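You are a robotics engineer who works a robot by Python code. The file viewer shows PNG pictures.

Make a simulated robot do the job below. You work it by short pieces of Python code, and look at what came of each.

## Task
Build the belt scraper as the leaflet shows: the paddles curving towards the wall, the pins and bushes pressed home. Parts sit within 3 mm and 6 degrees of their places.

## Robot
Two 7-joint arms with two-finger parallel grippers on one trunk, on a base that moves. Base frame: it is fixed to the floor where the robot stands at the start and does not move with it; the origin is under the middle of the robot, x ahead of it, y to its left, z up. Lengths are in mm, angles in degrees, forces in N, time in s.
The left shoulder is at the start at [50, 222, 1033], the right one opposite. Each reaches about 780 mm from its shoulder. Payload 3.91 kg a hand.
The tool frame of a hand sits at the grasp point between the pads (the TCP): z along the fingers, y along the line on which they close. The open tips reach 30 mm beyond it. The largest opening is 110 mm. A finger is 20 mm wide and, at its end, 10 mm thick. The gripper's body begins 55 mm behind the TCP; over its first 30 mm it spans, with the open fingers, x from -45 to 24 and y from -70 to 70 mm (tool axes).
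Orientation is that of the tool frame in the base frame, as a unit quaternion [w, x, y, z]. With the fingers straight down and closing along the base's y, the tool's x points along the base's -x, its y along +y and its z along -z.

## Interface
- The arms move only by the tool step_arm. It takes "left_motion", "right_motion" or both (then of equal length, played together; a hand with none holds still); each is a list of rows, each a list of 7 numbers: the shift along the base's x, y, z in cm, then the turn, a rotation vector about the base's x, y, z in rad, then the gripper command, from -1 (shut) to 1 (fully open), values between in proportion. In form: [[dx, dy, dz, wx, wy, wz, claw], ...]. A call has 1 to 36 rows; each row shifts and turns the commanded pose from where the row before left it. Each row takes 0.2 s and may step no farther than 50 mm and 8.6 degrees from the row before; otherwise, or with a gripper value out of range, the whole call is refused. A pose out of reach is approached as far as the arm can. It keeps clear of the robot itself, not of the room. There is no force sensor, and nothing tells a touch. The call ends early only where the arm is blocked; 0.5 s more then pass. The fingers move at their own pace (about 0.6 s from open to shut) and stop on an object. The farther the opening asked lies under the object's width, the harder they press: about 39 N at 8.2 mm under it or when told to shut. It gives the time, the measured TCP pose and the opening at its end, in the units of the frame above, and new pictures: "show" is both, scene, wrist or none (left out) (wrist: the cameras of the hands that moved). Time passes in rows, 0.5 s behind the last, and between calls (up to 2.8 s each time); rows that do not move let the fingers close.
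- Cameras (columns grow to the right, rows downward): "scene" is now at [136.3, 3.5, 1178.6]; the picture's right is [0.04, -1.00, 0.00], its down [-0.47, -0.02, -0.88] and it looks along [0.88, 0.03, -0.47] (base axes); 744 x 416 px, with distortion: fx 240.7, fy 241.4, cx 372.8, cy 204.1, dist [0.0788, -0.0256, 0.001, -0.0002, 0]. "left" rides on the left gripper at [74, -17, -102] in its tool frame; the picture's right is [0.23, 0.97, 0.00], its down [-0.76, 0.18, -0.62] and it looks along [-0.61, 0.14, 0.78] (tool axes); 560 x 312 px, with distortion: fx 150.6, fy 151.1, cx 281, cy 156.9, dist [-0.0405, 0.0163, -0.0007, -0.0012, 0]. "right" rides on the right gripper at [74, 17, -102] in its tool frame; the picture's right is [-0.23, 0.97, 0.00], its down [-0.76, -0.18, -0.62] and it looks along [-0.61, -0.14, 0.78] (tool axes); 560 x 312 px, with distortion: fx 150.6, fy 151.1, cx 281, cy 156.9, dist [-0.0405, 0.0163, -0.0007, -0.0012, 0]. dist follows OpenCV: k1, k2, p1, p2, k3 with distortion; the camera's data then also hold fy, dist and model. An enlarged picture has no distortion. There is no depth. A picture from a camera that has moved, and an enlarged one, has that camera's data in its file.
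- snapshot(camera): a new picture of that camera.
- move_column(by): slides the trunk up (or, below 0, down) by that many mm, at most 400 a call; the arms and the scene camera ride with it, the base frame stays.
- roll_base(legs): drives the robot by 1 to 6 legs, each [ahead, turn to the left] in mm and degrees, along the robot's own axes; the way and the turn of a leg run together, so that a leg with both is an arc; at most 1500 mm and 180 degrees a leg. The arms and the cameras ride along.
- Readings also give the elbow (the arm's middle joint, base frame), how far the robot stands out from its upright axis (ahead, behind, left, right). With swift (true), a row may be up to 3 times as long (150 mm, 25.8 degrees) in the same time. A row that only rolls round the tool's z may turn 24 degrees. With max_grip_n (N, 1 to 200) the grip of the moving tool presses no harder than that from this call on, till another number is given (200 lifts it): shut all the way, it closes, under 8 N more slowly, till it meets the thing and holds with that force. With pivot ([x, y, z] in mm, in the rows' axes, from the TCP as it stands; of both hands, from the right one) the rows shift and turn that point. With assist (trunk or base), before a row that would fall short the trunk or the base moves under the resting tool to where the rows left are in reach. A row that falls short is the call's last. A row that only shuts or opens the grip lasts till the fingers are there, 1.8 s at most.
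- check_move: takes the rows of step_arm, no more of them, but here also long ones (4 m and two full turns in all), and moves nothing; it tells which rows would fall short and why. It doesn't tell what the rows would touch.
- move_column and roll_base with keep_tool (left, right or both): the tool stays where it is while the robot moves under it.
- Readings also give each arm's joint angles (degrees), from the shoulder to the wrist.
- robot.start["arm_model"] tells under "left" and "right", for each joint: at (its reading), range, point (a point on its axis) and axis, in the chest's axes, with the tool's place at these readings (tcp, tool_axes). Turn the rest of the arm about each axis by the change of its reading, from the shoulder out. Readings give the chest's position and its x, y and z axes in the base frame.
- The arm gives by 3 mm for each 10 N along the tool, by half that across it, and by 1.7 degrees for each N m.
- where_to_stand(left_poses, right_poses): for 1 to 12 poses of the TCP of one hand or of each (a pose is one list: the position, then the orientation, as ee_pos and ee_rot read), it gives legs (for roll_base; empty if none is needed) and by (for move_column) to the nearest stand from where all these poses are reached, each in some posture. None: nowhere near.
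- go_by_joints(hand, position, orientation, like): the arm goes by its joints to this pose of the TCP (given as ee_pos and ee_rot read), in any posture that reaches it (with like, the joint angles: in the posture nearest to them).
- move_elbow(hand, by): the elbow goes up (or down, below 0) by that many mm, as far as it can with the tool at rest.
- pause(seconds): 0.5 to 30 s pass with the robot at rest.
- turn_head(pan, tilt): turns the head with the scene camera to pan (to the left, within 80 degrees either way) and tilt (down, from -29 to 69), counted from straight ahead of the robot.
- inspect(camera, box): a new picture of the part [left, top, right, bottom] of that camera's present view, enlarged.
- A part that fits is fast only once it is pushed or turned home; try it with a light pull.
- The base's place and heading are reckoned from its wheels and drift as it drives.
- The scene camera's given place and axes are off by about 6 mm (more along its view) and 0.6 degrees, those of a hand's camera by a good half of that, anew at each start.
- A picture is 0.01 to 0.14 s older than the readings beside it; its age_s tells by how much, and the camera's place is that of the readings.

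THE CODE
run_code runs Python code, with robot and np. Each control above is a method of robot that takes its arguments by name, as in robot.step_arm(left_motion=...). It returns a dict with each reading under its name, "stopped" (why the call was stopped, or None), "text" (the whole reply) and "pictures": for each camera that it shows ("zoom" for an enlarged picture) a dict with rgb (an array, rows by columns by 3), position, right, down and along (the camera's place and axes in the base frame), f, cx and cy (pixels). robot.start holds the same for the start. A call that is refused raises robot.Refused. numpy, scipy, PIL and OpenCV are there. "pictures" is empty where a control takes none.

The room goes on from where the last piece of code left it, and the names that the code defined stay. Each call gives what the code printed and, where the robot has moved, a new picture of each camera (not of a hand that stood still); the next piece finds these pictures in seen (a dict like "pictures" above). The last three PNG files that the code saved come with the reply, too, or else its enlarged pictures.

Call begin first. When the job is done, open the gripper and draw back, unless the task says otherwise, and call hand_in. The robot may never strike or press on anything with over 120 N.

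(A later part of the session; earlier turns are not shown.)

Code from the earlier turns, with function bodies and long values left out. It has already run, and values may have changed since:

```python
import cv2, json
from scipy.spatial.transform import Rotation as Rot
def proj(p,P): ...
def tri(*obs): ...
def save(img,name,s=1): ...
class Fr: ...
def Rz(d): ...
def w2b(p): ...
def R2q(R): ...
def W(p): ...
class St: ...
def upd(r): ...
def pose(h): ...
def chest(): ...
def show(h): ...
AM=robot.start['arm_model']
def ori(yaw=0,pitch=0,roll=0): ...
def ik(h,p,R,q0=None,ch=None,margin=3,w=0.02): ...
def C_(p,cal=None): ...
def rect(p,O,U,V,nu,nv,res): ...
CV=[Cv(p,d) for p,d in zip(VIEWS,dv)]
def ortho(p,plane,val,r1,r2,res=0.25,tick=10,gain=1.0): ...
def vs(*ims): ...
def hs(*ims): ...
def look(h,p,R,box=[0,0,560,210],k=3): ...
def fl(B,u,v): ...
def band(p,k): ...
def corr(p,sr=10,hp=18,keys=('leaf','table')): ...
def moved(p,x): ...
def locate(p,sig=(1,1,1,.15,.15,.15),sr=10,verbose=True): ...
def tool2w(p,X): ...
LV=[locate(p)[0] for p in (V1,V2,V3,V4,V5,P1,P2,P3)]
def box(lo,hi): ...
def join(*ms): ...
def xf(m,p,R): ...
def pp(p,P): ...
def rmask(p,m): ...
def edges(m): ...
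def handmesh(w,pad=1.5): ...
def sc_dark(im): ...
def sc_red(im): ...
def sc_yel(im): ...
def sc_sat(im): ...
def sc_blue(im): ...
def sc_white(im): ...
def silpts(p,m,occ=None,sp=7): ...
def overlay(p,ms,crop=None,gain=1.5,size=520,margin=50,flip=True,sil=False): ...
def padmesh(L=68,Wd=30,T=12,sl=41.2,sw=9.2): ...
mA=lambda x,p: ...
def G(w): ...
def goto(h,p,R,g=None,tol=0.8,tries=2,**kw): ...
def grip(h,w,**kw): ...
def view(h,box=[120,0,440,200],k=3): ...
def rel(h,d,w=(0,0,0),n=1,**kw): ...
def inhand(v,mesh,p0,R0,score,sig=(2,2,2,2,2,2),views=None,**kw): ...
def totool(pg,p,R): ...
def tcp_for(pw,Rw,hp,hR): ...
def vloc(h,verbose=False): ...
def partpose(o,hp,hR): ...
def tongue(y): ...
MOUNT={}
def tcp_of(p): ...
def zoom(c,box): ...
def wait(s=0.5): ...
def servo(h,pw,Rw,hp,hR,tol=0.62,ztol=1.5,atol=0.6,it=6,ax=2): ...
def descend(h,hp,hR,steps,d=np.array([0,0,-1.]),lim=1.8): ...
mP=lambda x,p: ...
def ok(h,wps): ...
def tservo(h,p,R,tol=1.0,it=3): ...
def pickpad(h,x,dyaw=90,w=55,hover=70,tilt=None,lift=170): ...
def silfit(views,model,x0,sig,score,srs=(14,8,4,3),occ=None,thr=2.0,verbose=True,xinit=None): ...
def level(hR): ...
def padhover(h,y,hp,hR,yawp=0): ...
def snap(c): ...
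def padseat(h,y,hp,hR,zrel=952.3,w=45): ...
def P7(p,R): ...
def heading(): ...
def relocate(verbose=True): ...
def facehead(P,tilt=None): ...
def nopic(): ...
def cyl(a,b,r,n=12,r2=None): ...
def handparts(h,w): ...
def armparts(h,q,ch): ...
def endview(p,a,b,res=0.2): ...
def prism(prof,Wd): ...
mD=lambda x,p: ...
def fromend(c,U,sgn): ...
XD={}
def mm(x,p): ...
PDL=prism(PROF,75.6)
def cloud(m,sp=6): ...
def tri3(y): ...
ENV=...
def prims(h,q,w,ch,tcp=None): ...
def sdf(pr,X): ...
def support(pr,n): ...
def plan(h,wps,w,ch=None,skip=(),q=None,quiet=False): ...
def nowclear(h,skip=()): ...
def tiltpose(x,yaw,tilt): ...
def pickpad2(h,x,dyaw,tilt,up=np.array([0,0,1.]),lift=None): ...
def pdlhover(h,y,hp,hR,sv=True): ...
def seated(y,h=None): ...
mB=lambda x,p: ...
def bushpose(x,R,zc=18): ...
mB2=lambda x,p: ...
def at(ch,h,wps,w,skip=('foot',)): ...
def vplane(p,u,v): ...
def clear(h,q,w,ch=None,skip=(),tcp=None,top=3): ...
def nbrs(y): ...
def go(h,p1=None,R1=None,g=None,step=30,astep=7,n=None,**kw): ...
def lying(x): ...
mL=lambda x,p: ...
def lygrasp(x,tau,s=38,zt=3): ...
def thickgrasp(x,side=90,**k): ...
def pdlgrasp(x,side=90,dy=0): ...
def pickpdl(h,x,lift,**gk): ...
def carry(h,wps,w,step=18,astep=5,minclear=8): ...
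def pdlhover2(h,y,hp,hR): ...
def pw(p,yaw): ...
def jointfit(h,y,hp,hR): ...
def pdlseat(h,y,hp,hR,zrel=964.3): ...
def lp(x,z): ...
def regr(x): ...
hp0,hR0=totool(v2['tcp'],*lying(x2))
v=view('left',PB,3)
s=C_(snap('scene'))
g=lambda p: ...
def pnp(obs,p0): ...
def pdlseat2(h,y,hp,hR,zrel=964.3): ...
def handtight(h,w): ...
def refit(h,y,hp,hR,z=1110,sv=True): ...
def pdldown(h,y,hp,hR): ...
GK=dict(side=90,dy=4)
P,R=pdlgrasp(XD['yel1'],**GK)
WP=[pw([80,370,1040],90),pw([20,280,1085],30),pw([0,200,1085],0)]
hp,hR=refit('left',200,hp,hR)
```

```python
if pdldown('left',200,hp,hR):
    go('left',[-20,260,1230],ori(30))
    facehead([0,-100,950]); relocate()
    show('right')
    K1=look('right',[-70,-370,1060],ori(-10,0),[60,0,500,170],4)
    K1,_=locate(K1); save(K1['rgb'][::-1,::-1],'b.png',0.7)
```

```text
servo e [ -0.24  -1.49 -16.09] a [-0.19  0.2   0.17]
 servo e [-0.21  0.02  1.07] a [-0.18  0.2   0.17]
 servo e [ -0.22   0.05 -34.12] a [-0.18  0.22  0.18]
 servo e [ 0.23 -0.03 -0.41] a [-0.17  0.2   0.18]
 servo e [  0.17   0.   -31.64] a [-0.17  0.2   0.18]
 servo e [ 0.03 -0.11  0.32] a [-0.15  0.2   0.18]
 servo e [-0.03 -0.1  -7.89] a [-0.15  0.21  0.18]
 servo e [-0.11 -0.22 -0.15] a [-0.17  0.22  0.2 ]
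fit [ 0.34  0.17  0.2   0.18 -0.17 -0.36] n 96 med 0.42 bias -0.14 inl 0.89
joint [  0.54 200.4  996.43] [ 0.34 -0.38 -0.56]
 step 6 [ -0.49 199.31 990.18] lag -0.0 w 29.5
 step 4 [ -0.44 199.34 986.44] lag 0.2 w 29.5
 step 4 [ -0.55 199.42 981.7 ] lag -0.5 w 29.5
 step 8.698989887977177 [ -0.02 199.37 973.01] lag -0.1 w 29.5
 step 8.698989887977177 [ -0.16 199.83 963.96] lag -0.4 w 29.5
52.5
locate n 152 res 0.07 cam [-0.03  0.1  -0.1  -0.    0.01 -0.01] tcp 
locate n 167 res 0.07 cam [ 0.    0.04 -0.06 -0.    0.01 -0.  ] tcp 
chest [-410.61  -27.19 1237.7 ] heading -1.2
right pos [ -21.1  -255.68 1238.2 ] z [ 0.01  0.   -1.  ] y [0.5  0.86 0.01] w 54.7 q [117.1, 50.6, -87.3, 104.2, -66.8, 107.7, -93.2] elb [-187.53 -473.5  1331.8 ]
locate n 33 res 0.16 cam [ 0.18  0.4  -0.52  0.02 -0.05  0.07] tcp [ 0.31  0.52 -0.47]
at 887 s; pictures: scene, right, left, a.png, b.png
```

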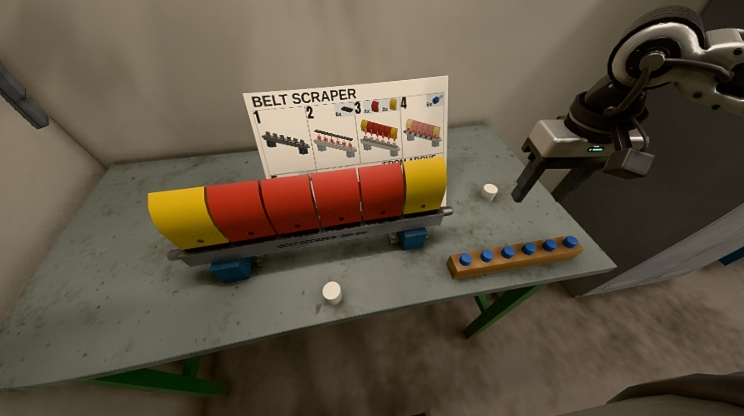

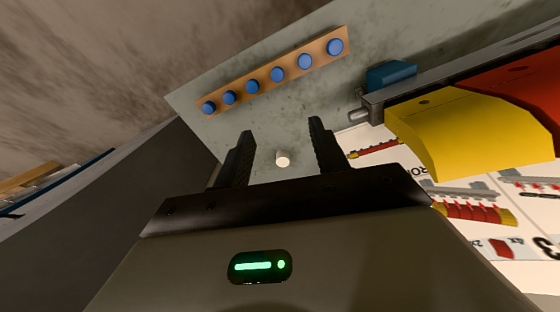

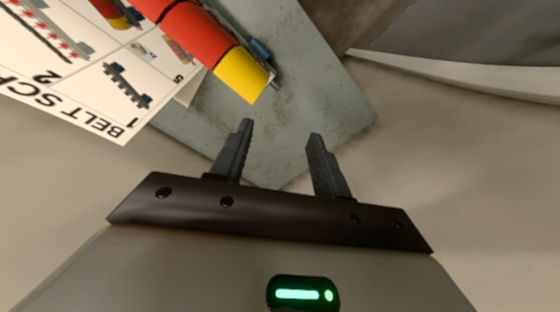

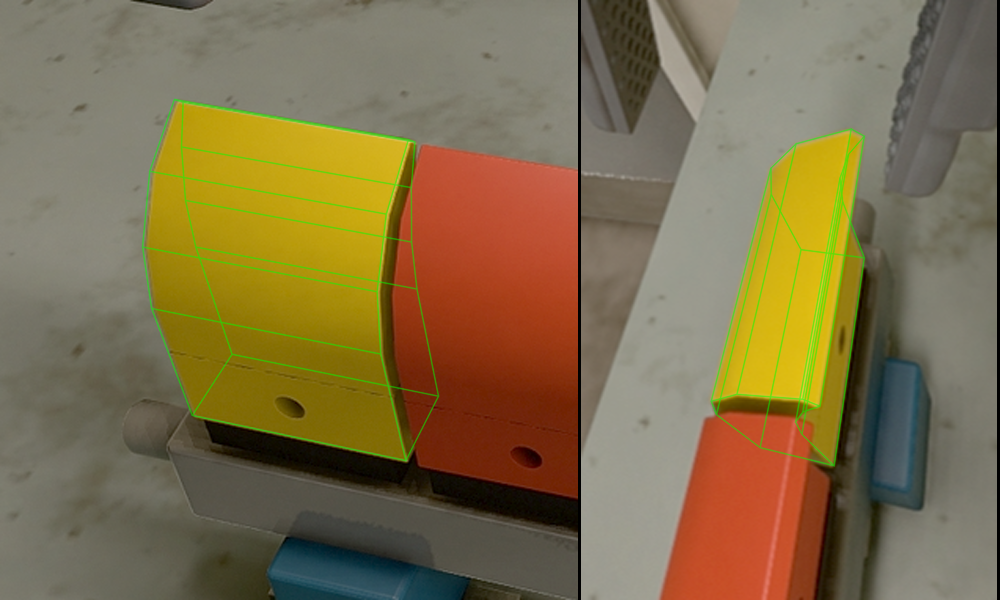

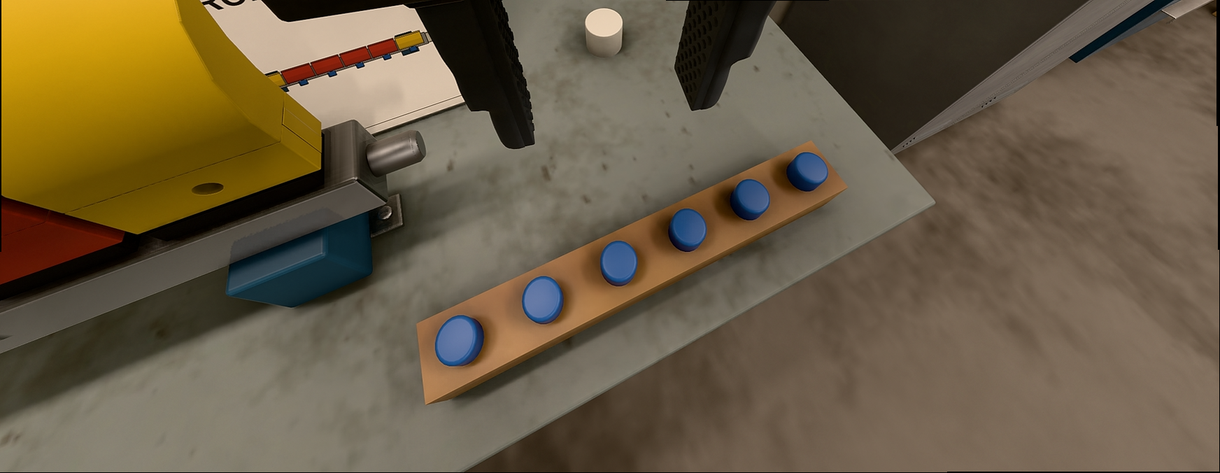

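```python
K2=view('scene',[430,220,600,300],4); K2,_=locate(view('scene',[230,70,620,320],2)); 
K2=(lambda z,o:{**z,**{k:o[k] for k in('position','right','down','along')}})(view('scene',[430,220,600,300],4),K2)
a=tri((K1,*fl(K1,457/.7,342/.7)),(CV[14],499,209)); b=tri((K1,*fl(K1,809/.7,168/.7)),(CV[14],259,276)); print(a,b)
def pinsm(x,p): return join(*[cyl([x[2*i],x[2*i+1],x[12]],[x[2*i],x[2*i+1],x[13]],x[14],20) for i in range(6)])
x0=np.r_[np.linspace(a[0][:2],b[0][:2],6).ravel(),a[0][2]-15,a[0][2],10]
xp=silfit([K1,K2,CV[14],CV[5],LV[4]],pinsm,x0,[4]*12+[5,5,2],sc_blue,srs=(12,8,4,3))
PINS=xp[:12].reshape(6,2)
sH,_=locate(view('scene',[130,70,520,320],2)); zH=view('scene',[170,170,460,270],5); zH.update({k:sH[k] for k in('position','right','down','along')})
save(vs(overlay(K2,[pinsm(xp,0)],size=1000),ortho(zH,'a',-14,[-250,250],[940,1010],0.4,10,gain=1.3)),'a.png')
```

```text
locate n 166 res 0.08 cam [ 0.14 -0.05  0.01 -0.    0.03  0.  ] tcp 
(array([ -99.89, -271.46,  900.48]), [0.0, 0.0]) (array([ -98.22, -500.62,  896.3 ]), [0.7, 0.7])
fit [ -99.59 -272.59  -99.54 -317.6   -99.51 -362.59  -99.46 -407.5   -99.42 -452.41  -99.39 -497.29  891.19  905.29   10.43] n 914 med 0.36 bias 0.01 inl 0.97
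locate n 207 res 0.09 cam [ 0.15 -0.16  0.12  0.    0.04  0.01] tcp
at 887 s; pictures: a.png
```

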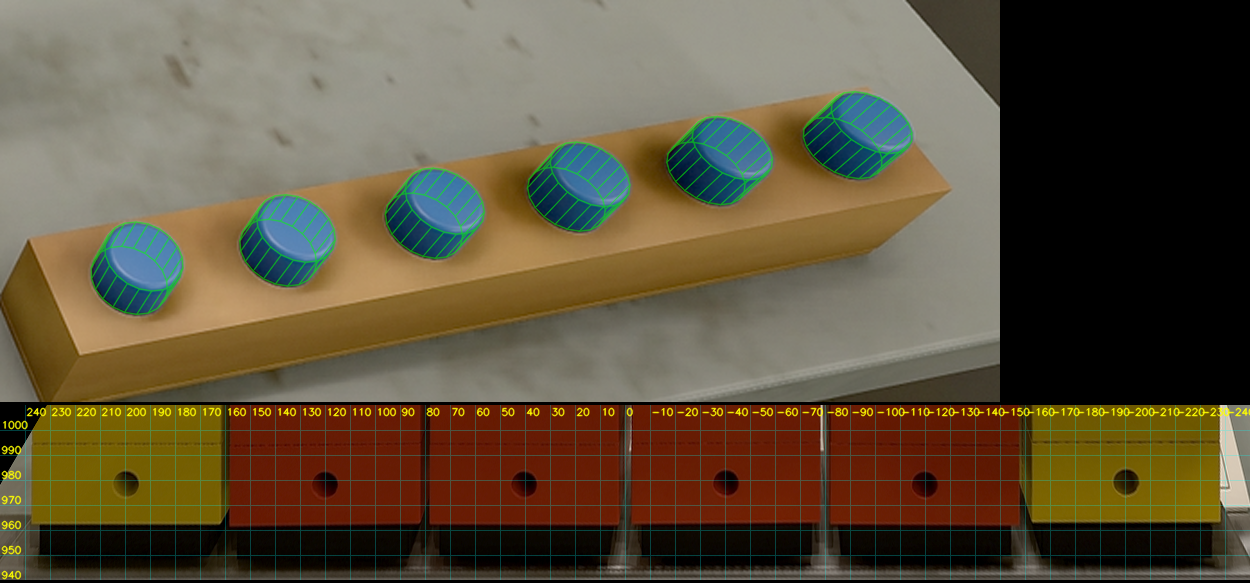

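```python
nopic()
RV=ori(180,0); RH=ori(180,-90)
ps=[([-99.5,y,921],RV) for y in(-272,-497)]+[([-99.5,y,1000],RV) for y in(-272,-497)]+[([x,y,979],RH) for y in(-200,0,200) for x in(-100,-44)]
print(robot.where_to_stand(right_poses=[P7(*a) for a in ps])['text'])
rg=np.array(AM['right']['range'])
def ikm(h,p,R,q0,ch):
    q,e,pts=ik(h,p,R,q0,ch,margin=8); return q,e,pts
for cx,cy,hd,cz in[(-520,0,0,1235),(-560,0,0,1180),(-560,0,15,1180),(-600,0,15,1150),(-560,-40,25,1200),(-600,-40,25,1180),(-560,40,0,1150)]:
    ch=(np.array([cx,cy,cz],float),Rz(hd)); print(cx,cy,hd,cz); q=np.array([95,50,-105,95,100,-80,-130.])
    for p,R in [ps[1],ps[0],([-99,-272,1020],ori(180,-45)),ps[4],ps[5],ps[6],ps[8],ps[9]]:
        q,e,pts=ikm('right',p,R,q,ch); print('   ',p,round(e,1),q.round(),'elb',(ch[1].T@(pts[3]-ch[0])).round(),'wr',(ch[1].T@(pts[5]-ch[0])).round())
```

```text
legs: [[0.0, -45.0], [-106.1, 0.0], [0.0, 45.0]]
by: -100.0
-520 0 0 1235
    [-99.5, -497, 921] 21.5 [  97.   73. -123.   85.   90.  -63. -164.] elb [ 154. -502.    2.] wr [ 412. -474. -125.]
    [-99.5, -272, 921] 0.0 [  95.   54. -121.  104.   87.  -63. -131.] elb [ 238. -453.    7.] wr [ 420. -272. -124.]
    [-99, -272, 1020] 1.5 [  99.   76. -120.  136.   29.  -59.  -98.] elb [ 142. -506.    4.] wr [ 288. -273.  -81.]
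    [-100, -200, 979] 0.0 [  64.   51. -124.  123.  -49.  -92.  -60.] elb [ 227. -441.  -98.] wr [ 230. -200. -256.]
    [-44, -200, 979] 0.0 [  68.   48. -121.  115.  -43.  -84.  -57.] elb [ 243. -432.  -89.] wr [ 286. -200. -256.]
    [-100, 0, 979] 0.0 [  57.   12. -113.  106.  -36. -106.  -74.] elb [ 294. -266. -165.] wr [ 230.   -0. -256.]
    [-100, 200, 979] 46.9 [ 41. -15. -96.  70. -48. -91. -88.] elb [ 232. -126. -215.] wr [ 239.  158. -268.]
    [-44, 200, 979] 46.4 [ 36. -15. -80.  65. -58. -75. -90.] elb [ 219. -126. -226.] wr [ 293.  151. -256.]
-560 0 0 1180
    [-99.5, -497, 921] 29.1 [ 101.   69. -119.   80.   92.  -72. -164.] elb [ 172. -494.   14.] wr [ 447. -472.  -69.]
    [-99.5, -272, 921] 0.0 [ 100.   51. -116.   97.   94.  -71. -137.] elb [ 248. -444.   24.] wr [ 460. -272.  -69.]
    [-99, -272, 1020] 0.0 [ 109.   72. -117.  130.   45.  -60. -107.] elb [ 157. -499.   27.] wr [ 327. -272.  -26.]
    [-100, -200, 979] 0.0 [  75.   53. -122.  127.  -39.  -86.  -63.] elb [ 234. -449.  -60.] wr [ 270. -200. -201.]
    [-44, -200, 979] 0.0 [  78.   49. -119.  117.  -34.  -78.  -60.] elb [ 251. -436.  -53.] wr [ 326. -200. -201.]
    [-100, 0, 979] 0.0 [  69.   13. -111.  109.  -25. -104.  -74.] elb [ 321. -271. -114.] wr [ 270.   -0. -201.]
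    [-100, 200, 979] 40.0 [ 55. -15. -98.  75. -33. -92. -86.] elb [ 280. -126. -163.] wr [ 276.  159. -208.]
    [-44, 200, 979] 56.5 [ 50. -15. -84.  64. -43. -80. -91.] elb [ 267. -126. -181.] wr [ 340.  152. -208.]
-560 0 15 1180
    [-99.5, -497, 921] 29.2 [  38.   97.  -57.   90.   90.  -70. -164.] elb [  47. -520.   22.] wr [ 316. -568.  -71.]
    [-99.5, -272, 921] 0.0 [  43.   77.  -50.  110.   79.  -87. -135.] elb [ 116. -508.  -52.] wr [ 374. -382.  -69.]
    [-99, -272, 1020] 19.5 [  41.  102.  -51.  136.   50.  -54. -111.] elb [  28. -516.   44.] wr [ 264. -362.  -21.]
    [-100, -200, 979] 0.0 [ 26.  74. -77. 135. -50. -84. -69.] elb [  98. -504.  -86.] wr [ 209. -263. -201.]
    [-44, -200, 979] 0.0 [ 32.  72. -73. 127. -44. -75. -69.] elb [ 114. -499.  -92.] wr [ 263. -278. -201.]
    [-100, 0, 979] 0.0 [ 36.  30. -79. 120. -50. -97. -96.] elb [ 209. -353. -216.] wr [ 261.  -70. -201.]
    [-100, 200, 979] 0.0 [ 43.  -9. -79.  79. -50. -95. -95.] elb [ 251. -158. -211.] wr [ 313.  123. -201.]
    [-44, 200, 979] 0.0 [ 47.  -8. -76.  71. -47. -87. -92.] elb [ 266. -162. -197.] wr [ 367.  109. -201.]
-600 0 15 1150
    [-99.5, -497, 921] 35.9 [ 131.   89. -139.   83.   86.  -81. -164.] elb [  73. -520.   -0.] wr [ 354. -573.  -41.]
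    [-99.5, -272, 921] 0.0 [ 122.   69. -138.  101.   98.  -71. -139.] elb [ 159. -495.   51.] wr [ 413. -392.  -39.]
    [-99, -272, 1020] 0.0 [ 139.   97. -135.  133.   51.  -70. -122.] elb [  47. -519.  -25.] wr [ 284. -358.    4.]
    [-100, -200, 979] 0.0 [  93.   70. -139.  134.  -35.  -89.  -58.] elb [ 165. -497.   -9.] wr [ 248. -273. -171.]
    [-44, -200, 979] 0.0 [  95.   66. -136.  124.  -30.  -81.  -55.] elb [ 183. -489.   -2.] wr [ 302. -288. -171.]
    [-100, 0, 979] 0.0 [  68.   31. -103.  118.  -25. -107.  -78.] elb [ 293. -361. -103.] wr [ 299.  -80. -171.]
    [-100, 200, 979] 0.0 [  66.   -6.  -97.   77.  -21. -102.  -81.] elb [ 317. -169. -121.] wr [ 351.  113. -171.]
    [-44, 200, 979] 0.0 [ 68.  -6. -95.  68. -19. -92. -80.] elb [ 322. -171. -112.] wr [ 405.   98. -171.]
-560 -40 25 1200
    [-99.5, -497, 921] 17.2 [  71.  109.  -95.   97.   90.  -67. -164.] elb [ -25. -510.   23.] wr [ 228. -591.  -90.]
    [-99.5, -272, 921] 0.0 [  72.   90.  -90.  118.   81.  -74. -126.] elb [  68. -520.   -6.] wr [ 319. -405.  -89.]
    [-99, -272, 1020] 48.2 [  54.  109.  -70.  136.   51.  -51. -109.] elb [ -11. -509.   53.] wr [ 238. -393.  -36.]
    [-100, -200, 979] 0.0 [  43.   74. -105.  136.  -51. -102.  -63.] elb [ 117. -502.  -78.] wr [ 177. -259. -221.]
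    [-44, -200, 979] 0.0 [  49.   74. -101.  129.  -44.  -92.  -61.] elb [ 122. -504.  -68.] wr [ 228. -283. -221.]
    [-100, 0, 979] 0.0 [  34.   31.  -80.  117.  -51. -106.  -92.] elb [ 202. -360. -216.] wr [ 262.  -78. -221.]
    [-100, 200, 979] 0.0 [  44.   -6.  -78.   74.  -49. -100.  -91.] elb [ 256. -171. -209.] wr [ 346.  103. -221.]
    [-44, 200, 979] 0.0 [ 47.  -5. -75.  67. -46. -92. -88.] elb [ 271. -179. -196.] wr [ 397.   80. -221.]
-600 -40 25 1180
    [-99.5, -497, 921] 21.8 [  73.  104.  -91.   90.   90.  -72. -164.] elb [   2. -516.   15.] wr [ 264. -603.  -70.]
    [-99.5, -272, 921] 0.0 [  74.   86.  -87.  109.   85.  -79. -131.] elb [  90. -518.  -10.] wr [ 356. -422.  -69.]
    [-99, -272, 1020] 18.4 [  68.  105.  -76.  136.   49.  -61. -109.] elb [  -0. -515.   26.] wr [ 251. -380.  -21.]
    [-100, -200, 979] 0.0 [  52.   77. -104.  134.  -43.  -95.  -63.] elb [ 116. -507.  -58.] wr [ 213. -276. -201.]
    [-44, -200, 979] 0.0 [  56.   76. -100.  126.  -38.  -85.  -62.] elb [ 125. -506.  -55.] wr [ 264. -300. -201.]
    [-100, 0, 979] 0.0 [  48.   35.  -87.  116.  -39. -107.  -86.] elb [ 241. -376. -170.] wr [ 298.  -95. -201.]
    [-100, 200, 979] 0.0 [  54.   -3.  -84.   72.  -36. -100.  -86.] elb [ 292. -186. -171.] wr [ 382.   86. -201.]
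    [-44, 200, 979] 0.0 [ 57.  -2. -82.  64. -33. -91. -84.] elb [ 301. -190. -158.] wr [ 433.   63. -201.]
-560 40 0 1150
    [-99.5, -497, 921] 47.2 [ 101.   72. -113.   79.   87.  -76. -164.] elb [ 157. -500.   14.] wr [ 440. -493.  -42.]
    [-99.5, -272, 921] 0.0 [ 100.   58. -111.   96.   94.  -77. -143.] elb [ 223. -464.   23.] wr [ 460. -312.  -39.]
    [-99, -272, 1020] 0.0 [ 108.   80. -108.  128.   55.  -60. -121.] elb [ 119. -512.   16.] wr [ 327. -312.    4.]
    [-100, -200, 979] 0.0 [  76.   65. -117.  131.  -39.  -76.  -65.] elb [ 186. -484.  -42.] wr [ 270. -240. -171.]
    [-44, -200, 979] 0.0 [  79.   60. -114.  121.  -34.  -70.  -63.] elb [ 211. -470.  -40.] wr [ 326. -240. -171.]
    [-100, 0, 979] 0.0 [  71.   22. -108.  119.  -26. -103.  -77.] elb [ 315. -316. -100.] wr [ 270.  -40. -171.]
    [-100, 200, 979] 0.0 [ 61. -15. -98.  80. -27. -98. -86.] elb [ 295. -126. -141.] wr [ 270.  160. -171.]
    [-44, 200, 979] 0.3 [ 58. -15. -90.  71. -32. -86. -88.] elb [ 290. -126. -149.] wr [ 326.  160. -171.]
at 887 s; pictures: scene, n.png
```

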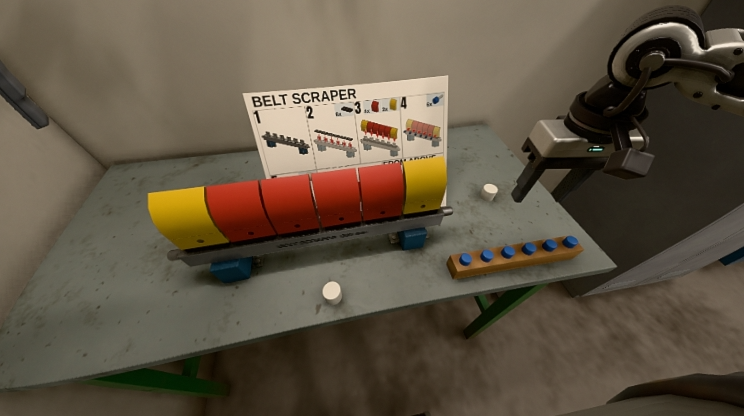

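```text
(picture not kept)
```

```python
nopic()
ENV['rack']=cloud(box([-117,-520,851],[-82,-250,891])); 
for i,c in enumerate(PINS): ENV[f'pin{i}']=cloud(cyl([*c,891],[*c,906],10.6))
go('right',[-60,-330,1170],ori(-20)); go('left',[-20,200,1230],ori(30))
r=upd(robot.roll_base(legs=[[0,-8],[-160,0],[0,22]])); upd(robot.move_column(by=-60)); print(chest()[0],heading())
facehead([0,-100,950]); relocate()
go('right',[-230,-380,1100],ori(-60)); show('right')
tp=np.array([-230,-380,1100.]); tR=ori(150,0)
q,e,pts=ik('right',tp,tR,[100,70,-110,115,90,-80,-110.]); print(q,e)
r=upd(robot.go_by_joints(hand='right',position=[float(a) for a in w2b(tp)],orientation=R2q(Rz(Fr.th)@tR),like=[float(a) for a in q])); show('right')
```

```text
[-566.21   -1.52 1180.3 ] 12.969460055280068
locate n 149 res 0.08 cam [-2.48 -0.75  0.23  0.03  0.03 -0.26] tcp 
locate n 172 res 0.09 cam [-0.02  0.09  0.15  0.02  0.02 -0.01] tcp 
chest [-568.55   -1.49 1180.3 ] heading 12.7
right pos [-228.56 -382.52 1101.9 ] z [ 0. -0. -1.] y [0.87 0.49 0.  ] w 54.7 q [111.4, 104.2, -83.2, 122.4, -79.2, 116.0, -86.8] elb [-456.9  -506.67 1164.1 ]
[  97.89  105.15  -72.62  122.69  102.32 -112.   -117.67] 0.01498734304644968
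right pos [-230.91 -379.66 1100.  ] z [ 0.  0. -1.] y [-0.5  -0.86 -0.  ] w 54.7 q [90.9, 105.6, -65.9, 122.7, 103.7, -110.7, -117.6] elb [-466.99 -505.78 1180.9 ]
at 905 s; pictures: scene, right, left, n.png
```

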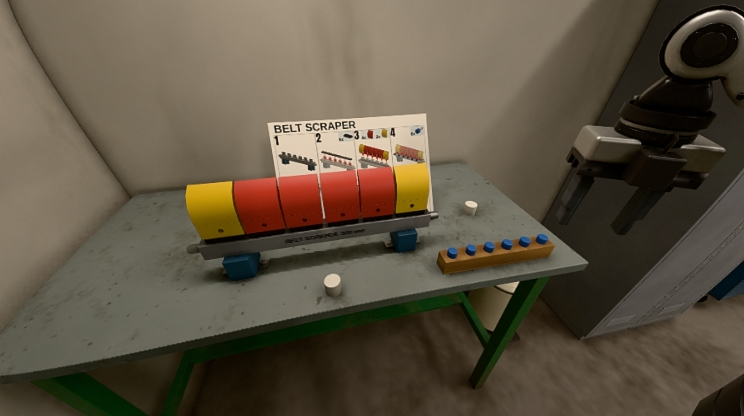

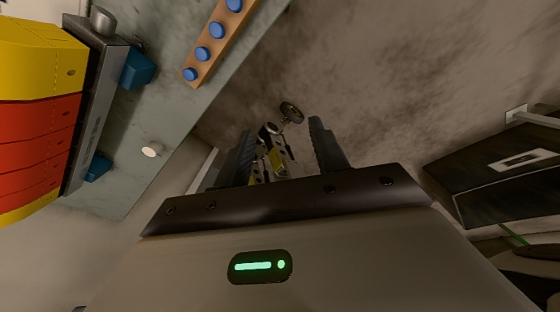

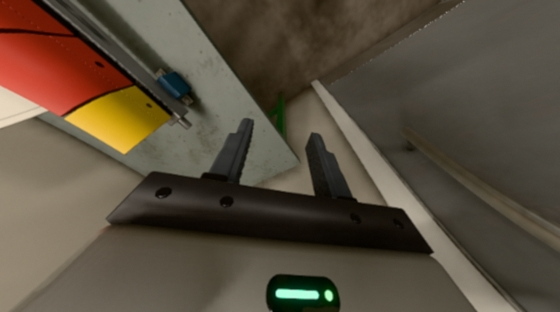

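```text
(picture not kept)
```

```python
mH=lambda x,p: cyl([x[0],x[1],891.2],[x[0],x[1],905.3],10.45,20)
def pickpin(i,yaw=150):
    h='right'; c=PINS[i]; R=ori(yaw,0)
    go(h,[c[0]-10,c[1]-8,1030],R,G(38),step=25); print(nowclear(h,('foot',)))
    go(h,[c[0],c[1],965],R,step=20); wait()
    v=view(h,[200,30,360,150],4); x=silfit([v],mH,c,[5,5],sc_blue); p0,R0=v['tcp']
    rel(h,np.r_[x,938]-p0,np.degrees(Rot.from_matrix(R@R0.T).as_rotvec()),n=3); wait()
    v=view(h,[200,60,360,170],4); x=silfit([v],mH,x,[5,5],sc_blue)
    zz=np.mean([v['tcp'][0][2],v['tcp'][0][2],pose(h)[0][2]])
    rel(h,np.r_[x-v['tcp'][0][:2],922.9-zz],n=3); wait()
    v2=view(h,[210,70,350,170],4); x2=silfit([v2],mH,x,[5,5],sc_blue); print('tcp',v2['tcp'][0],'pin',x2)
    hp0,hR0=totool(v2['tcp'],[x2[0],x2[1],890.7],R)
    print('grip',grip(h,0)); rel(h,[0,0,15],n=3); rel(h,[0,0,45],n=4); wait()
    ENV.pop(f'pin{i}',None); return hp0,v2
P=np.r_[PINS[0],922.9]
WP=[(P+[-10,-8,107],ori(150)),(P,ori(150)),(P+[0,0,80],ori(150)),([-130,-260,1020],ori(170,-45)),([-130,-100,990],RH),([-130,200,979],RH),([-44,200,979],RH)]
plan('right',WP,38,skip=('foot',)); assert ok('right',WP)
hp0,v2=pickpin(0); print(hp0)
v=view('right',[220,80,340,170],6); s=C_(snap('scene')); c=proj(s,pose('right')[0]+[0,0,-40])[0]; s=view('scene',[c[0]-40,c[1]-30,c[0]+40,c[1]+30],6)
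save(hs(v['rgb'][::-1,::-1],s['rgb']),'a.png')
```

```text
[-109.59 -280.59 1029.9 ] ik 0.0 [  83.   77.  -74.  110.   92. -100. -105.] elb [-324. -467. 1171.] [(69, 'body', 'p-200'), (82, 'tip', 'beam'), (94, 'tip', 'pin0')]
[ -99.59 -272.59  922.9 ] ik 0.0 [  72.   74.  -81.  107.   83.  -83. -105.] elb [-316. -461. 1148.] [(2, 'tip', 'rack'), (6, 'tip', 'pin1'), (8, 'tip', 'pin0')]
[ -99.59 -272.59 1002.9 ] ik 0.0 [  81.   75.  -76.  108.   89.  -96. -105.] elb [-316. -462. 1165.] [(15, 'tip', 'pin1'), (16, 'tip', 'pin0'), (29, 'tip', 'rack')]
[-130. -260. 1020.] ik 9.0 [ 71.  90. -76. 144.  43. -78. -98.] elb [-386. -493. 1174.] [(64, 'body', 'p-200'), (65, 'tip', 'beam'), (70, 'tip', 'pin0')]
[-130. -100.  990.] ik 29.7 [ 31.  49. -78. 135. -50. -94. -92.] elb [-315. -389.  997.] [(55, 'tip', 'p-200'), (59, 'tip', 'p-120'), (63, 'tip', 'beam')]
[-130.  200.  979.] ik 0.0 [ 41. -12. -80.  79. -52. -96. -97.] elb [-303.  -87.  959.] [(82, 'tip', 'beam'), (86, 'tip', 'p120'), (86, 'tip', 'p200')]
[-44. 200. 979.] ik 0.0 [ 47. -11. -74.  67. -48. -84. -92.] elb [-278.  -85.  983.] [(0, 'tip', 'p200'), (10, 'tip', 'beam'), (13, 'tip', 'p120')]
right hand would fall short: row 5, 6 (row 5: joint 4 at its end (1 is at the shoulder); short by 161.0 mm and 48.0 degrees; another posture of the arm reaches the last pose; with assist the robot looks for a place from which the rows are in reach)
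Traceback (most recent call last):
  File "code114", line 18, in <module>
    plan('right',WP,38,skip=('foot',)); assert ok('right',WP)
                                               ~~^^^^^^^^^^^^
AssertionError
at 905 s; pictures: scene
```

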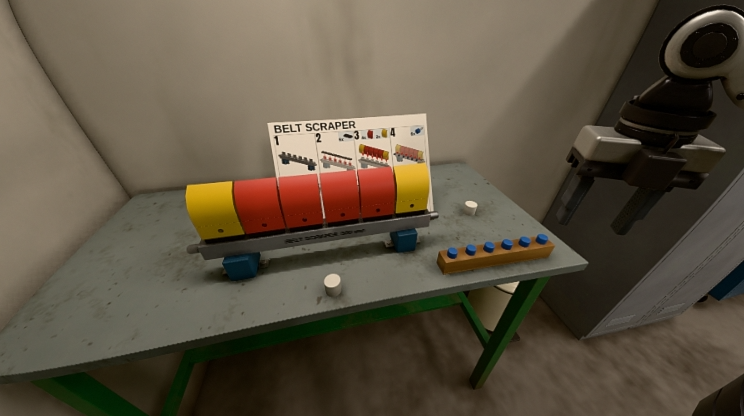

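```python
VIA=[([-110,-190,995],ori(165,-15)),([-105,-90,990],ori(178,-45)),([-105,-20,982],RH)]
WP=[(P+[-10,-8,107],ori(150)),(P,ori(150)),(P+[0,0,60],ori(150))]+VIA+[([-105,200,979],RH),([-44,200,979],RH)]
plan('right',WP,22,skip=('foot',)); assert ok('right',WP)
hp0,v2=pickpin(0); print(hp0)
v=view('right',[220,80,340,170],6); s=C_(snap('scene')); c=proj(s,pose('right')[0]+[0,0,-40])[0]; s=view('scene',[c[0]-40,c[1]-30,c[0]+40,c[1]+30],6)
save(hs(v['rgb'][::-1,::-1],s['rgb']),'a.png')
```

```text
[-109.59 -280.59 1029.9 ] ik 0.0 [  83.   77.  -74.  110.   92. -100. -105.] elb [-324. -467. 1171.] [(69, 'body', 'p-200'), (85, 'tip', 'beam'), (94, 'tip', 'pin0')]
[ -99.59 -272.59  922.9 ] ik 0.0 [  72.   74.  -81.  107.   83.  -83. -105.] elb [-316. -461. 1148.] [(0, 'tip', 'pin0'), (2, 'tip', 'rack'), (11, 'tip', 'pin1')]
[ -99.59 -272.59  982.9 ] ik 0.0 [  79.   75.  -77.  108.   88.  -93. -105.] elb [-317. -463. 1161.] [(17, 'tip', 'pin0'), (20, 'tip', 'pin1'), (32, 'tip', 'rack')]
[-110. -190.  995.] ik 0.0 [ 80.  67. -78. 123.  73. -93. -97.] elb [-281. -437. 1157.] [(51, 'body', 'p-200'), (51, 'tip', 'pin0'), (63, 'tip', 'beam')]
[-105.  -90.  990.] ik 0.0 [ 77.  50. -89. 134.  34. -96. -84.] elb [-227. -374. 1131.] [(61, 'tip', 'beam'), (62, 'tip', 'p-120'), (62, 'tip', 'p-40')]
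[-105.  -20.  982.] ik 0.0 [  70.   28. -114.  122.  -26. -113.  -71.] elb [-197. -274. 1077.] [(58, 'tip', 'beam'), (61, 'tip', 'p-40'), (61, 'tip', 'p40')]
[-105.  200.  979.] ik 0.0 [  66.  -12. -104.   76.  -18. -106.  -76.] elb [-234.  -72. 1052.] [(58, 'tip', 'beam'), (61, 'tip', 'p-40'), (61, 'tip', 'p40')]
[-44. 200. 979.] ik 0.0 [  68.  -11. -102.   67.  -16.  -95.  -75.] elb [-227.  -77. 1061.] [(0, 'tip', 'p200'), (10, 'tip', 'beam'), (21, 'tip', 'p120')]
[(66, 'body', 'p-200'), (80, 'tip', 'beam'), (92, 'tip', 'pin0')]
fit [ -98.01 -272.57] n 34 med 0.22 bias 0.15 inl 0.97
fit [ -99.09 -272.63] n 34 med 0.66 bias -0.63 inl 0.94
fit [ -99.66 -272.91] n 34 med 0.73 bias -0.65 inl 0.91
tcp [ -98.95 -274.44  924.34] pin [ -99.66 -272.91]
grip 19.0
[-1.35 -0.98 33.64]
at 915 s; pictures: scene, right, a.png
```

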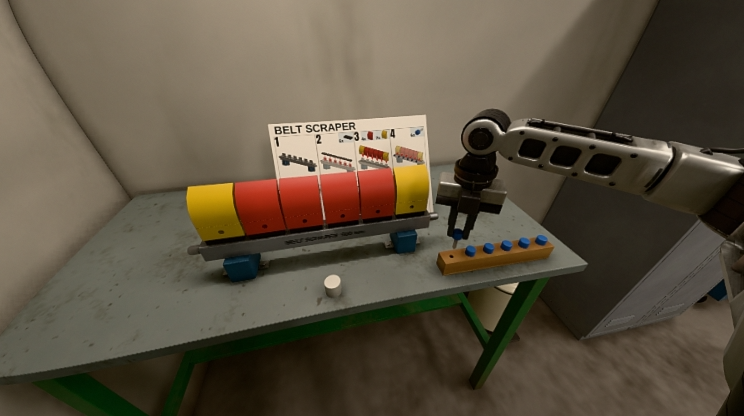

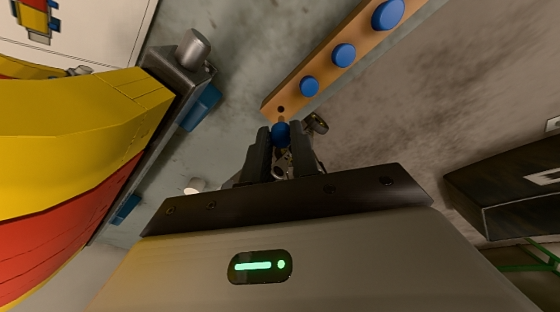

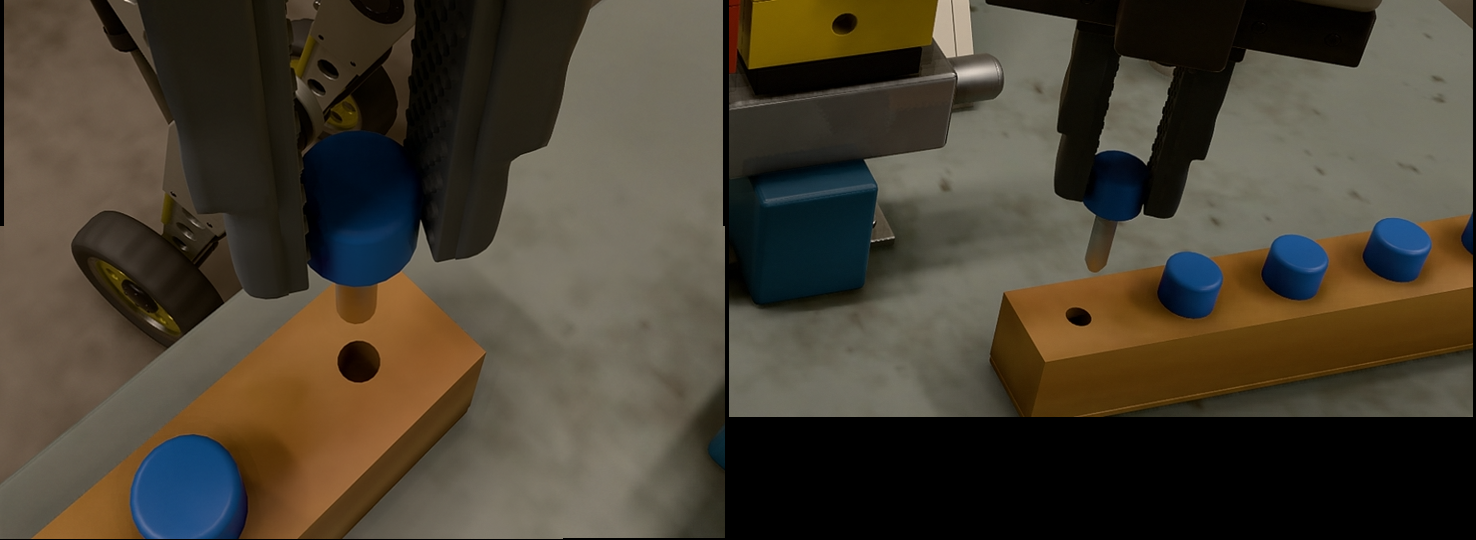

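```python
def pinmesh(L=30): return join(cyl([0,0,-15],[0,0,-0.4],10.3,20),cyl([0,0,0],[0,0,L-4],4,12),cyl([0,0,L-4],[0,0,L],4,12,r2=2.2))
PIN=pinmesh(); HEAD=cyl([0,0,-14.6],[0,0,-0.5],10.35,20)
carry('right',VIA+[([-105,120,980],RH),([-95,200,979],RH)],19); wait()
v=view('right',[200,60,360,170],5); s=C_(snap('scene')); c=proj(s,[-50,200,979])[0]; s=view('scene',[c[0]-40,c[1]-30,c[0]+40,c[1]+30],6)
hp,hR,m=inhand(v,HEAD,hp0*[1,0,1],np.eye(3),sc_blue,sig=(2,2,1,.2,.2,.01)); print(hp)
mp=xf(xf(PIN,hp,hR),*v['tcp']); hole=cyl([-14,200,979],[-14.01,200,979],5,16)
save(hs(overlay(v,[mp,hole],size=650,margin=120),overlay(s,[mp,hole],size=700,margin=120)),'a.png')
```

```text
[-110 -190  995] 19.0 [(71, 'tip', 'beam'), (75, 'cam', 'p-200'), (77, 'tip', 'p-120')]
[-105  -90  990] 19.0 [(61, 'tip', 'beam'), (62, 'tip', 'p-40'), (63, 'tip', 'p-120')]
[-105  -20  982] 19.0 [(60, 'tip', 'beam'), (63, 'tip', 'p-40'), (63, 'tip', 'p40')]
[-105  120  980] 19.0 [(59, 'tip', 'beam'), (62, 'tip', 'p120'), (66, 'tip', 'p200')]
[-95 200 979] 19.0 [(48, 'tip', 'beam'), (51, 'tip', 'p200'), (55, 'tip', 'p120')]
fit [ 0.86 -0.1  -0.6   0.    0.01 -0.  ] n 19 med 0.33 bias -0.33 inl 0.58
[-0.49 -0.1  33.05]
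at 925 s; pictures: scene, right, a.png
```

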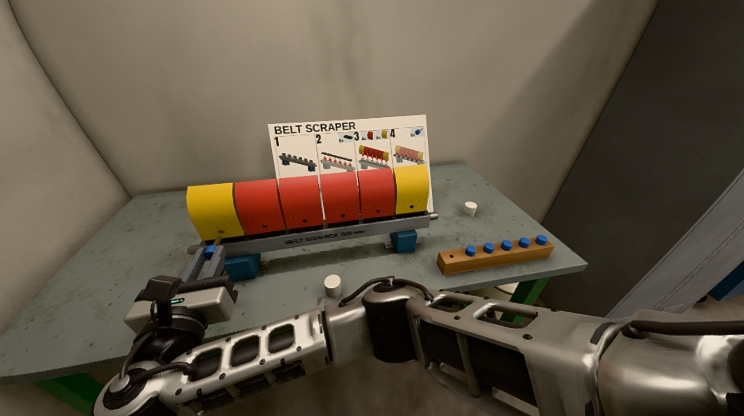

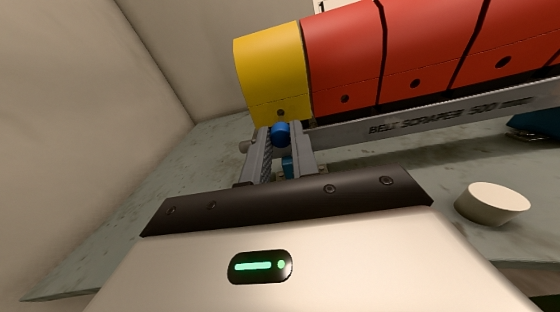

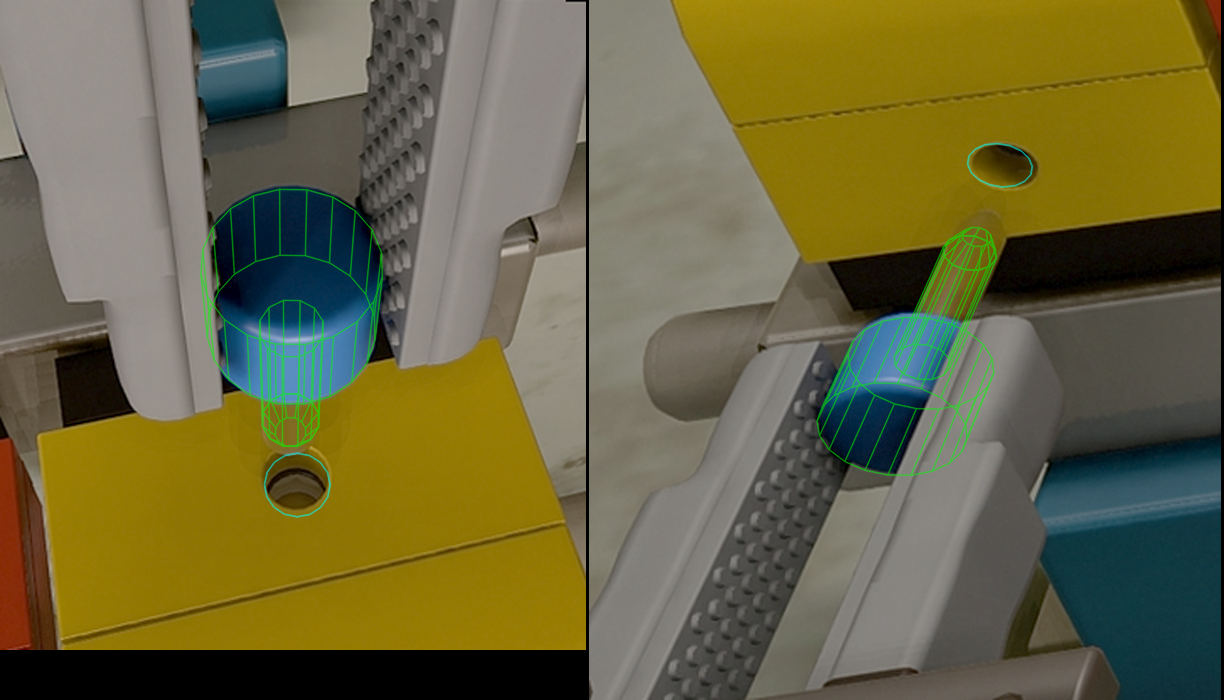

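```python
PIN=pinmesh(34)
def findhole(v,y,z=979,xf_=-14,rng=4):
    res=0.1; n=240; im=rect(v,[xf_,y+12,z+12],[0,-1,0],[0,0,-1],n,n,res).astype(np.float32); g=np.log(cv2.GaussianBlur(im.sum(2),(0,0),2)+30)
    gx=cv2.Sobel(g,cv2.CV_32F,1,0);gy=cv2.Sobel(g,cv2.CV_32F,0,1); t=np.linspace(0,2*np.pi,72,endpoint=False); cs,sn=np.cos(t),np.sin(t)
    d=np.arange(-rng*10,rng*10+1); cx,cy=np.meshgrid(120+d,120+d); best=None
    for r in(48,49.5,51):
        X=np.round(cx[...,None]+r*cs).astype(int);Y=np.round(cy[...,None]+r*sn).astype(int)
        sc=np.sqrt(np.abs(gx[Y,X]*cs+gy[Y,X]*sn)).mean(2); j,i=np.unravel_index(sc.argmax(),sc.shape)
        if best is None or sc[j,i]>best[0]: best=(sc[j,i],y-d[i]*res,z-d[j]*res,r*res)
    return np.array([xf_,best[1],best[2]]),best
def pinpos(v,hp): return v['tcp'][0]+v['tcp'][1]@hp
def pinalign(h,y,hp,x=-54,it=5):
    for i in range(it+1):
        wait(); v=view(h,[225,80,335,150],5); H_,b=findhole(v,y); p=pinpos(v,hp); a=np.degrees(Rot.from_matrix(RH@v['tcp'][1].T).as_rotvec())
        tgt=np.array([x,(H_[1]*2+y)/3,(H_[2]*2+979.2)/3]); e=tgt-p; print(' hole',H_,round(b[0],2),b[3],'pin',p,'a',a)
        if (np.abs(e[1:]).max()<0.65 and abs(e[0])<2 and np.abs(a).max()<0.7) or i==it: break
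        if np.abs(a).max()<0.7: a=np.zeros(3)
        rel(h,np.where(np.abs(e)<[2,.65,.65],0,e)-np.cross(np.radians(a),v['tcp'][1]@hp),a,n=2)
    return v,H_
def feed(h,hp,steps,d=np.array([1.,0,0]),lim=3.0):
    def cur():
        t=snap(h)['tcp']; return (2*t[0]+pose(h)[0])/3+t[1]@hp
    wait(); p0=cur(); tot=0
    for s in steps:
        rel(h,d*s,n=max(1,int(np.ceil(abs(s)/3)))); tot+=s; wait(); p=cur(); lag=tot-(p-p0)@d; print(' step',round(s,1),p,'lag',round(lag,1),'w',St.r[h+'_grip_width'])
        if lag>lim: print('RESISTS'); return p,False
    return p,True
def pinpics(y,hp,h='right'):
    v=view(h,[200,60,360,170],5); s=C_(snap('scene')); c=proj(s,[-30,y,979])[0]; s=view('scene',[c[0]-40,c[1]-30,c[0]+40,c[1]+30],6)
    mp=xf(xf(HEAD,hp,np.eye(3)),*v['tcp']); home=cyl([-29,y,979.2],[-14,y,979.2],10.3,20)
    save(hs(overlay(v,[mp,home],size=560,margin=90),overlay(s,[mp,home],size=560,margin=90)),'a.png')
v,H_=pinalign('right',200,hp)
p,k=feed('right',hp,[8,6,6,6,6])
pinpics(200,hp)
```

```text
hole [-14.  200.  977.8] 0.79 4.95 pin [-62.14 199.12 978.35] a [ 0.06 -0.06  0.29]
 hole [-14.  198.8 977.7] 0.64 4.95 pin [-52.7  198.41 977.79] a [ 0.11 -0.04  0.39]
 hole [-14.  199.4 978.4] 0.65 5.1000000000000005 pin [-54.13 199.86 979.3 ] a [ 0.14 -0.03  0.36]
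 step 8 [-45.98 199.05 979.08] lag 0.0 w 19.0
 step 6 [-39.69 200.63 980.04] lag -0.2 w 19.0
 step 6 [-33.94 200.11 979.28] lag 0.0 w 19.0
 step 6 [-29.03 200.19 979.06] lag 1.1 w 19.0
 step 6 [-26.91 199.36 979.48] lag 5.0 w 19.0
RESISTS
at 934 s; pictures: scene, right, a.png
```

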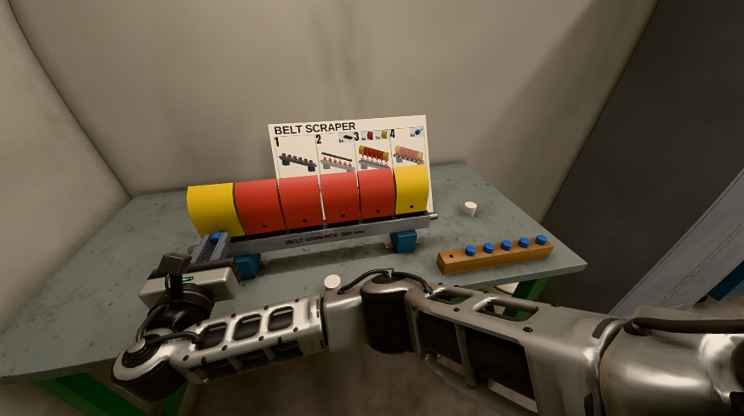

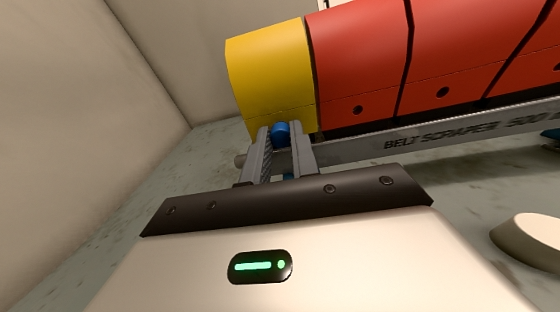

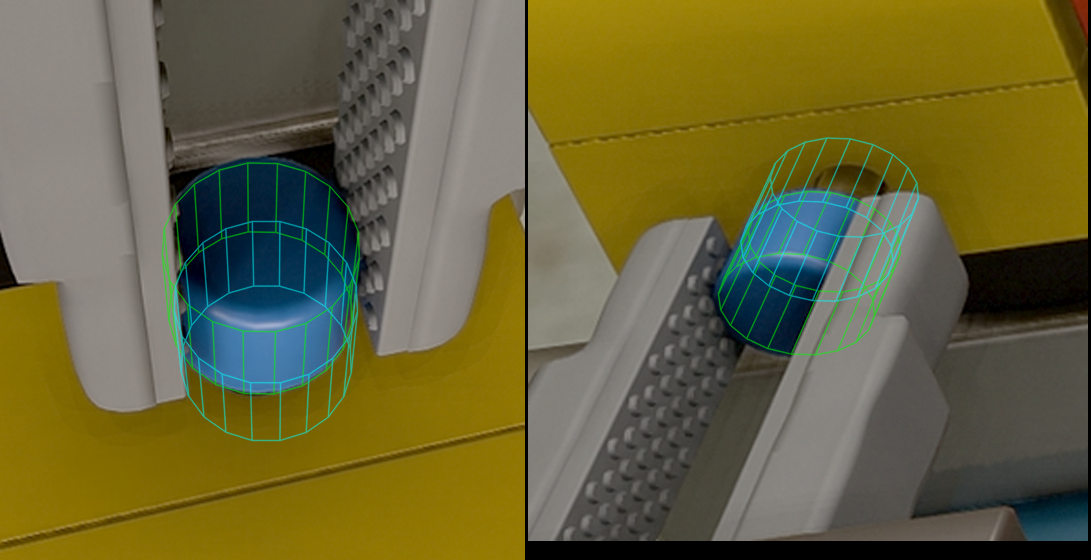

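```python
p,k=feed('right',hp,[2,2,2,2],lim=5)
pinpics(200,hp)
```

```text
step 2 [-22.83 200.71 978.5 ] lag -2.1 w 19.0
 step 2 [-21.82 199.41 978.85] lag -1.1 w 19.0
 step 2 [-19.22 199.62 979.35] lag -1.7 w 19.0
 step 2 [-18.54 199.96 978.76] lag -0.4 w 19.0
at 939 s; pictures: scene, right, a.png
```

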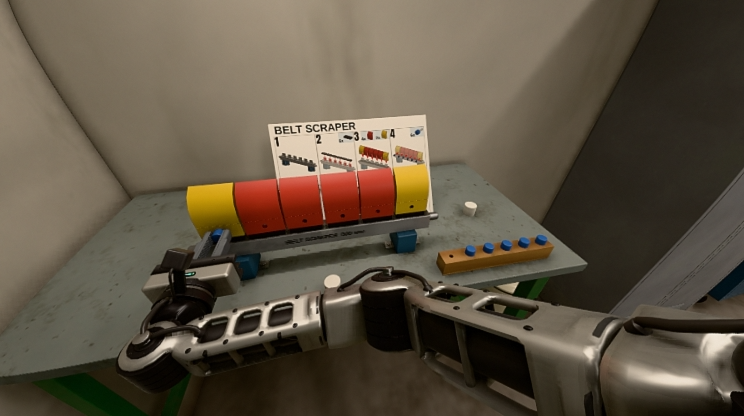

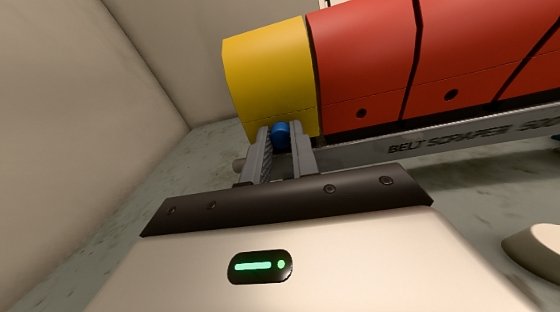

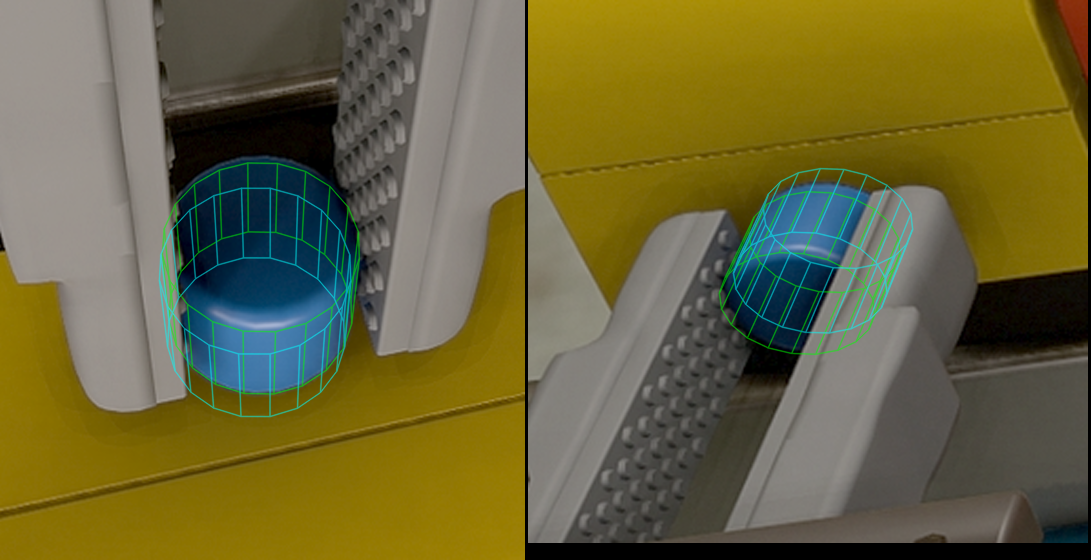

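```python
show('right')
pinpics(200,hp)
```

```text
right pos [-50.85 198.95 978.6 ] z [ 1.   -0.01  0.  ] y [-0.01 -1.    0.  ] w 19.0 q [53.1, -10.3, -83.7, 67.4, -38.3, -89.7, -87.3] elb [-261.15  -86.59 1008.7 ]
at 939 s; pictures: a.png
```

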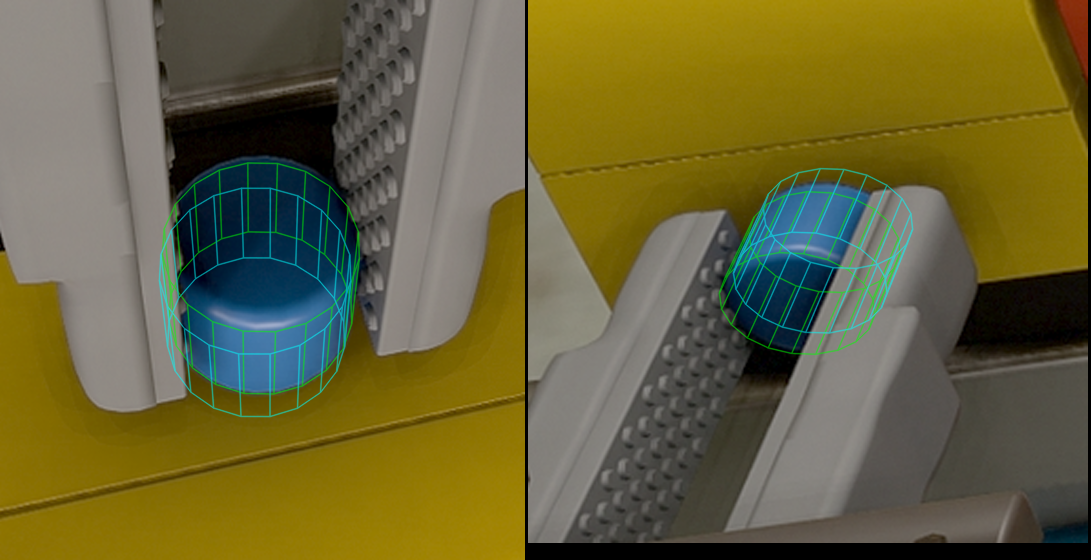

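```python
p,okk=feed('right',hp,[2,2,2,2],lim=5)
pinpics(200,hp)
```

```text
step 2 [-15.78 199.06 978.69] lag -0.7 w 19.0
 step 2 [-14.37 198.72 979.78] lag -0.1 w 19.0
 step 2 [-12.92 199.33 979.3 ] lag 0.4 w 19.0
 step 2 [-12.88 199.33 979.26] lag 2.4 w 19.0
at 943 s; pictures: scene, right, a.png
```

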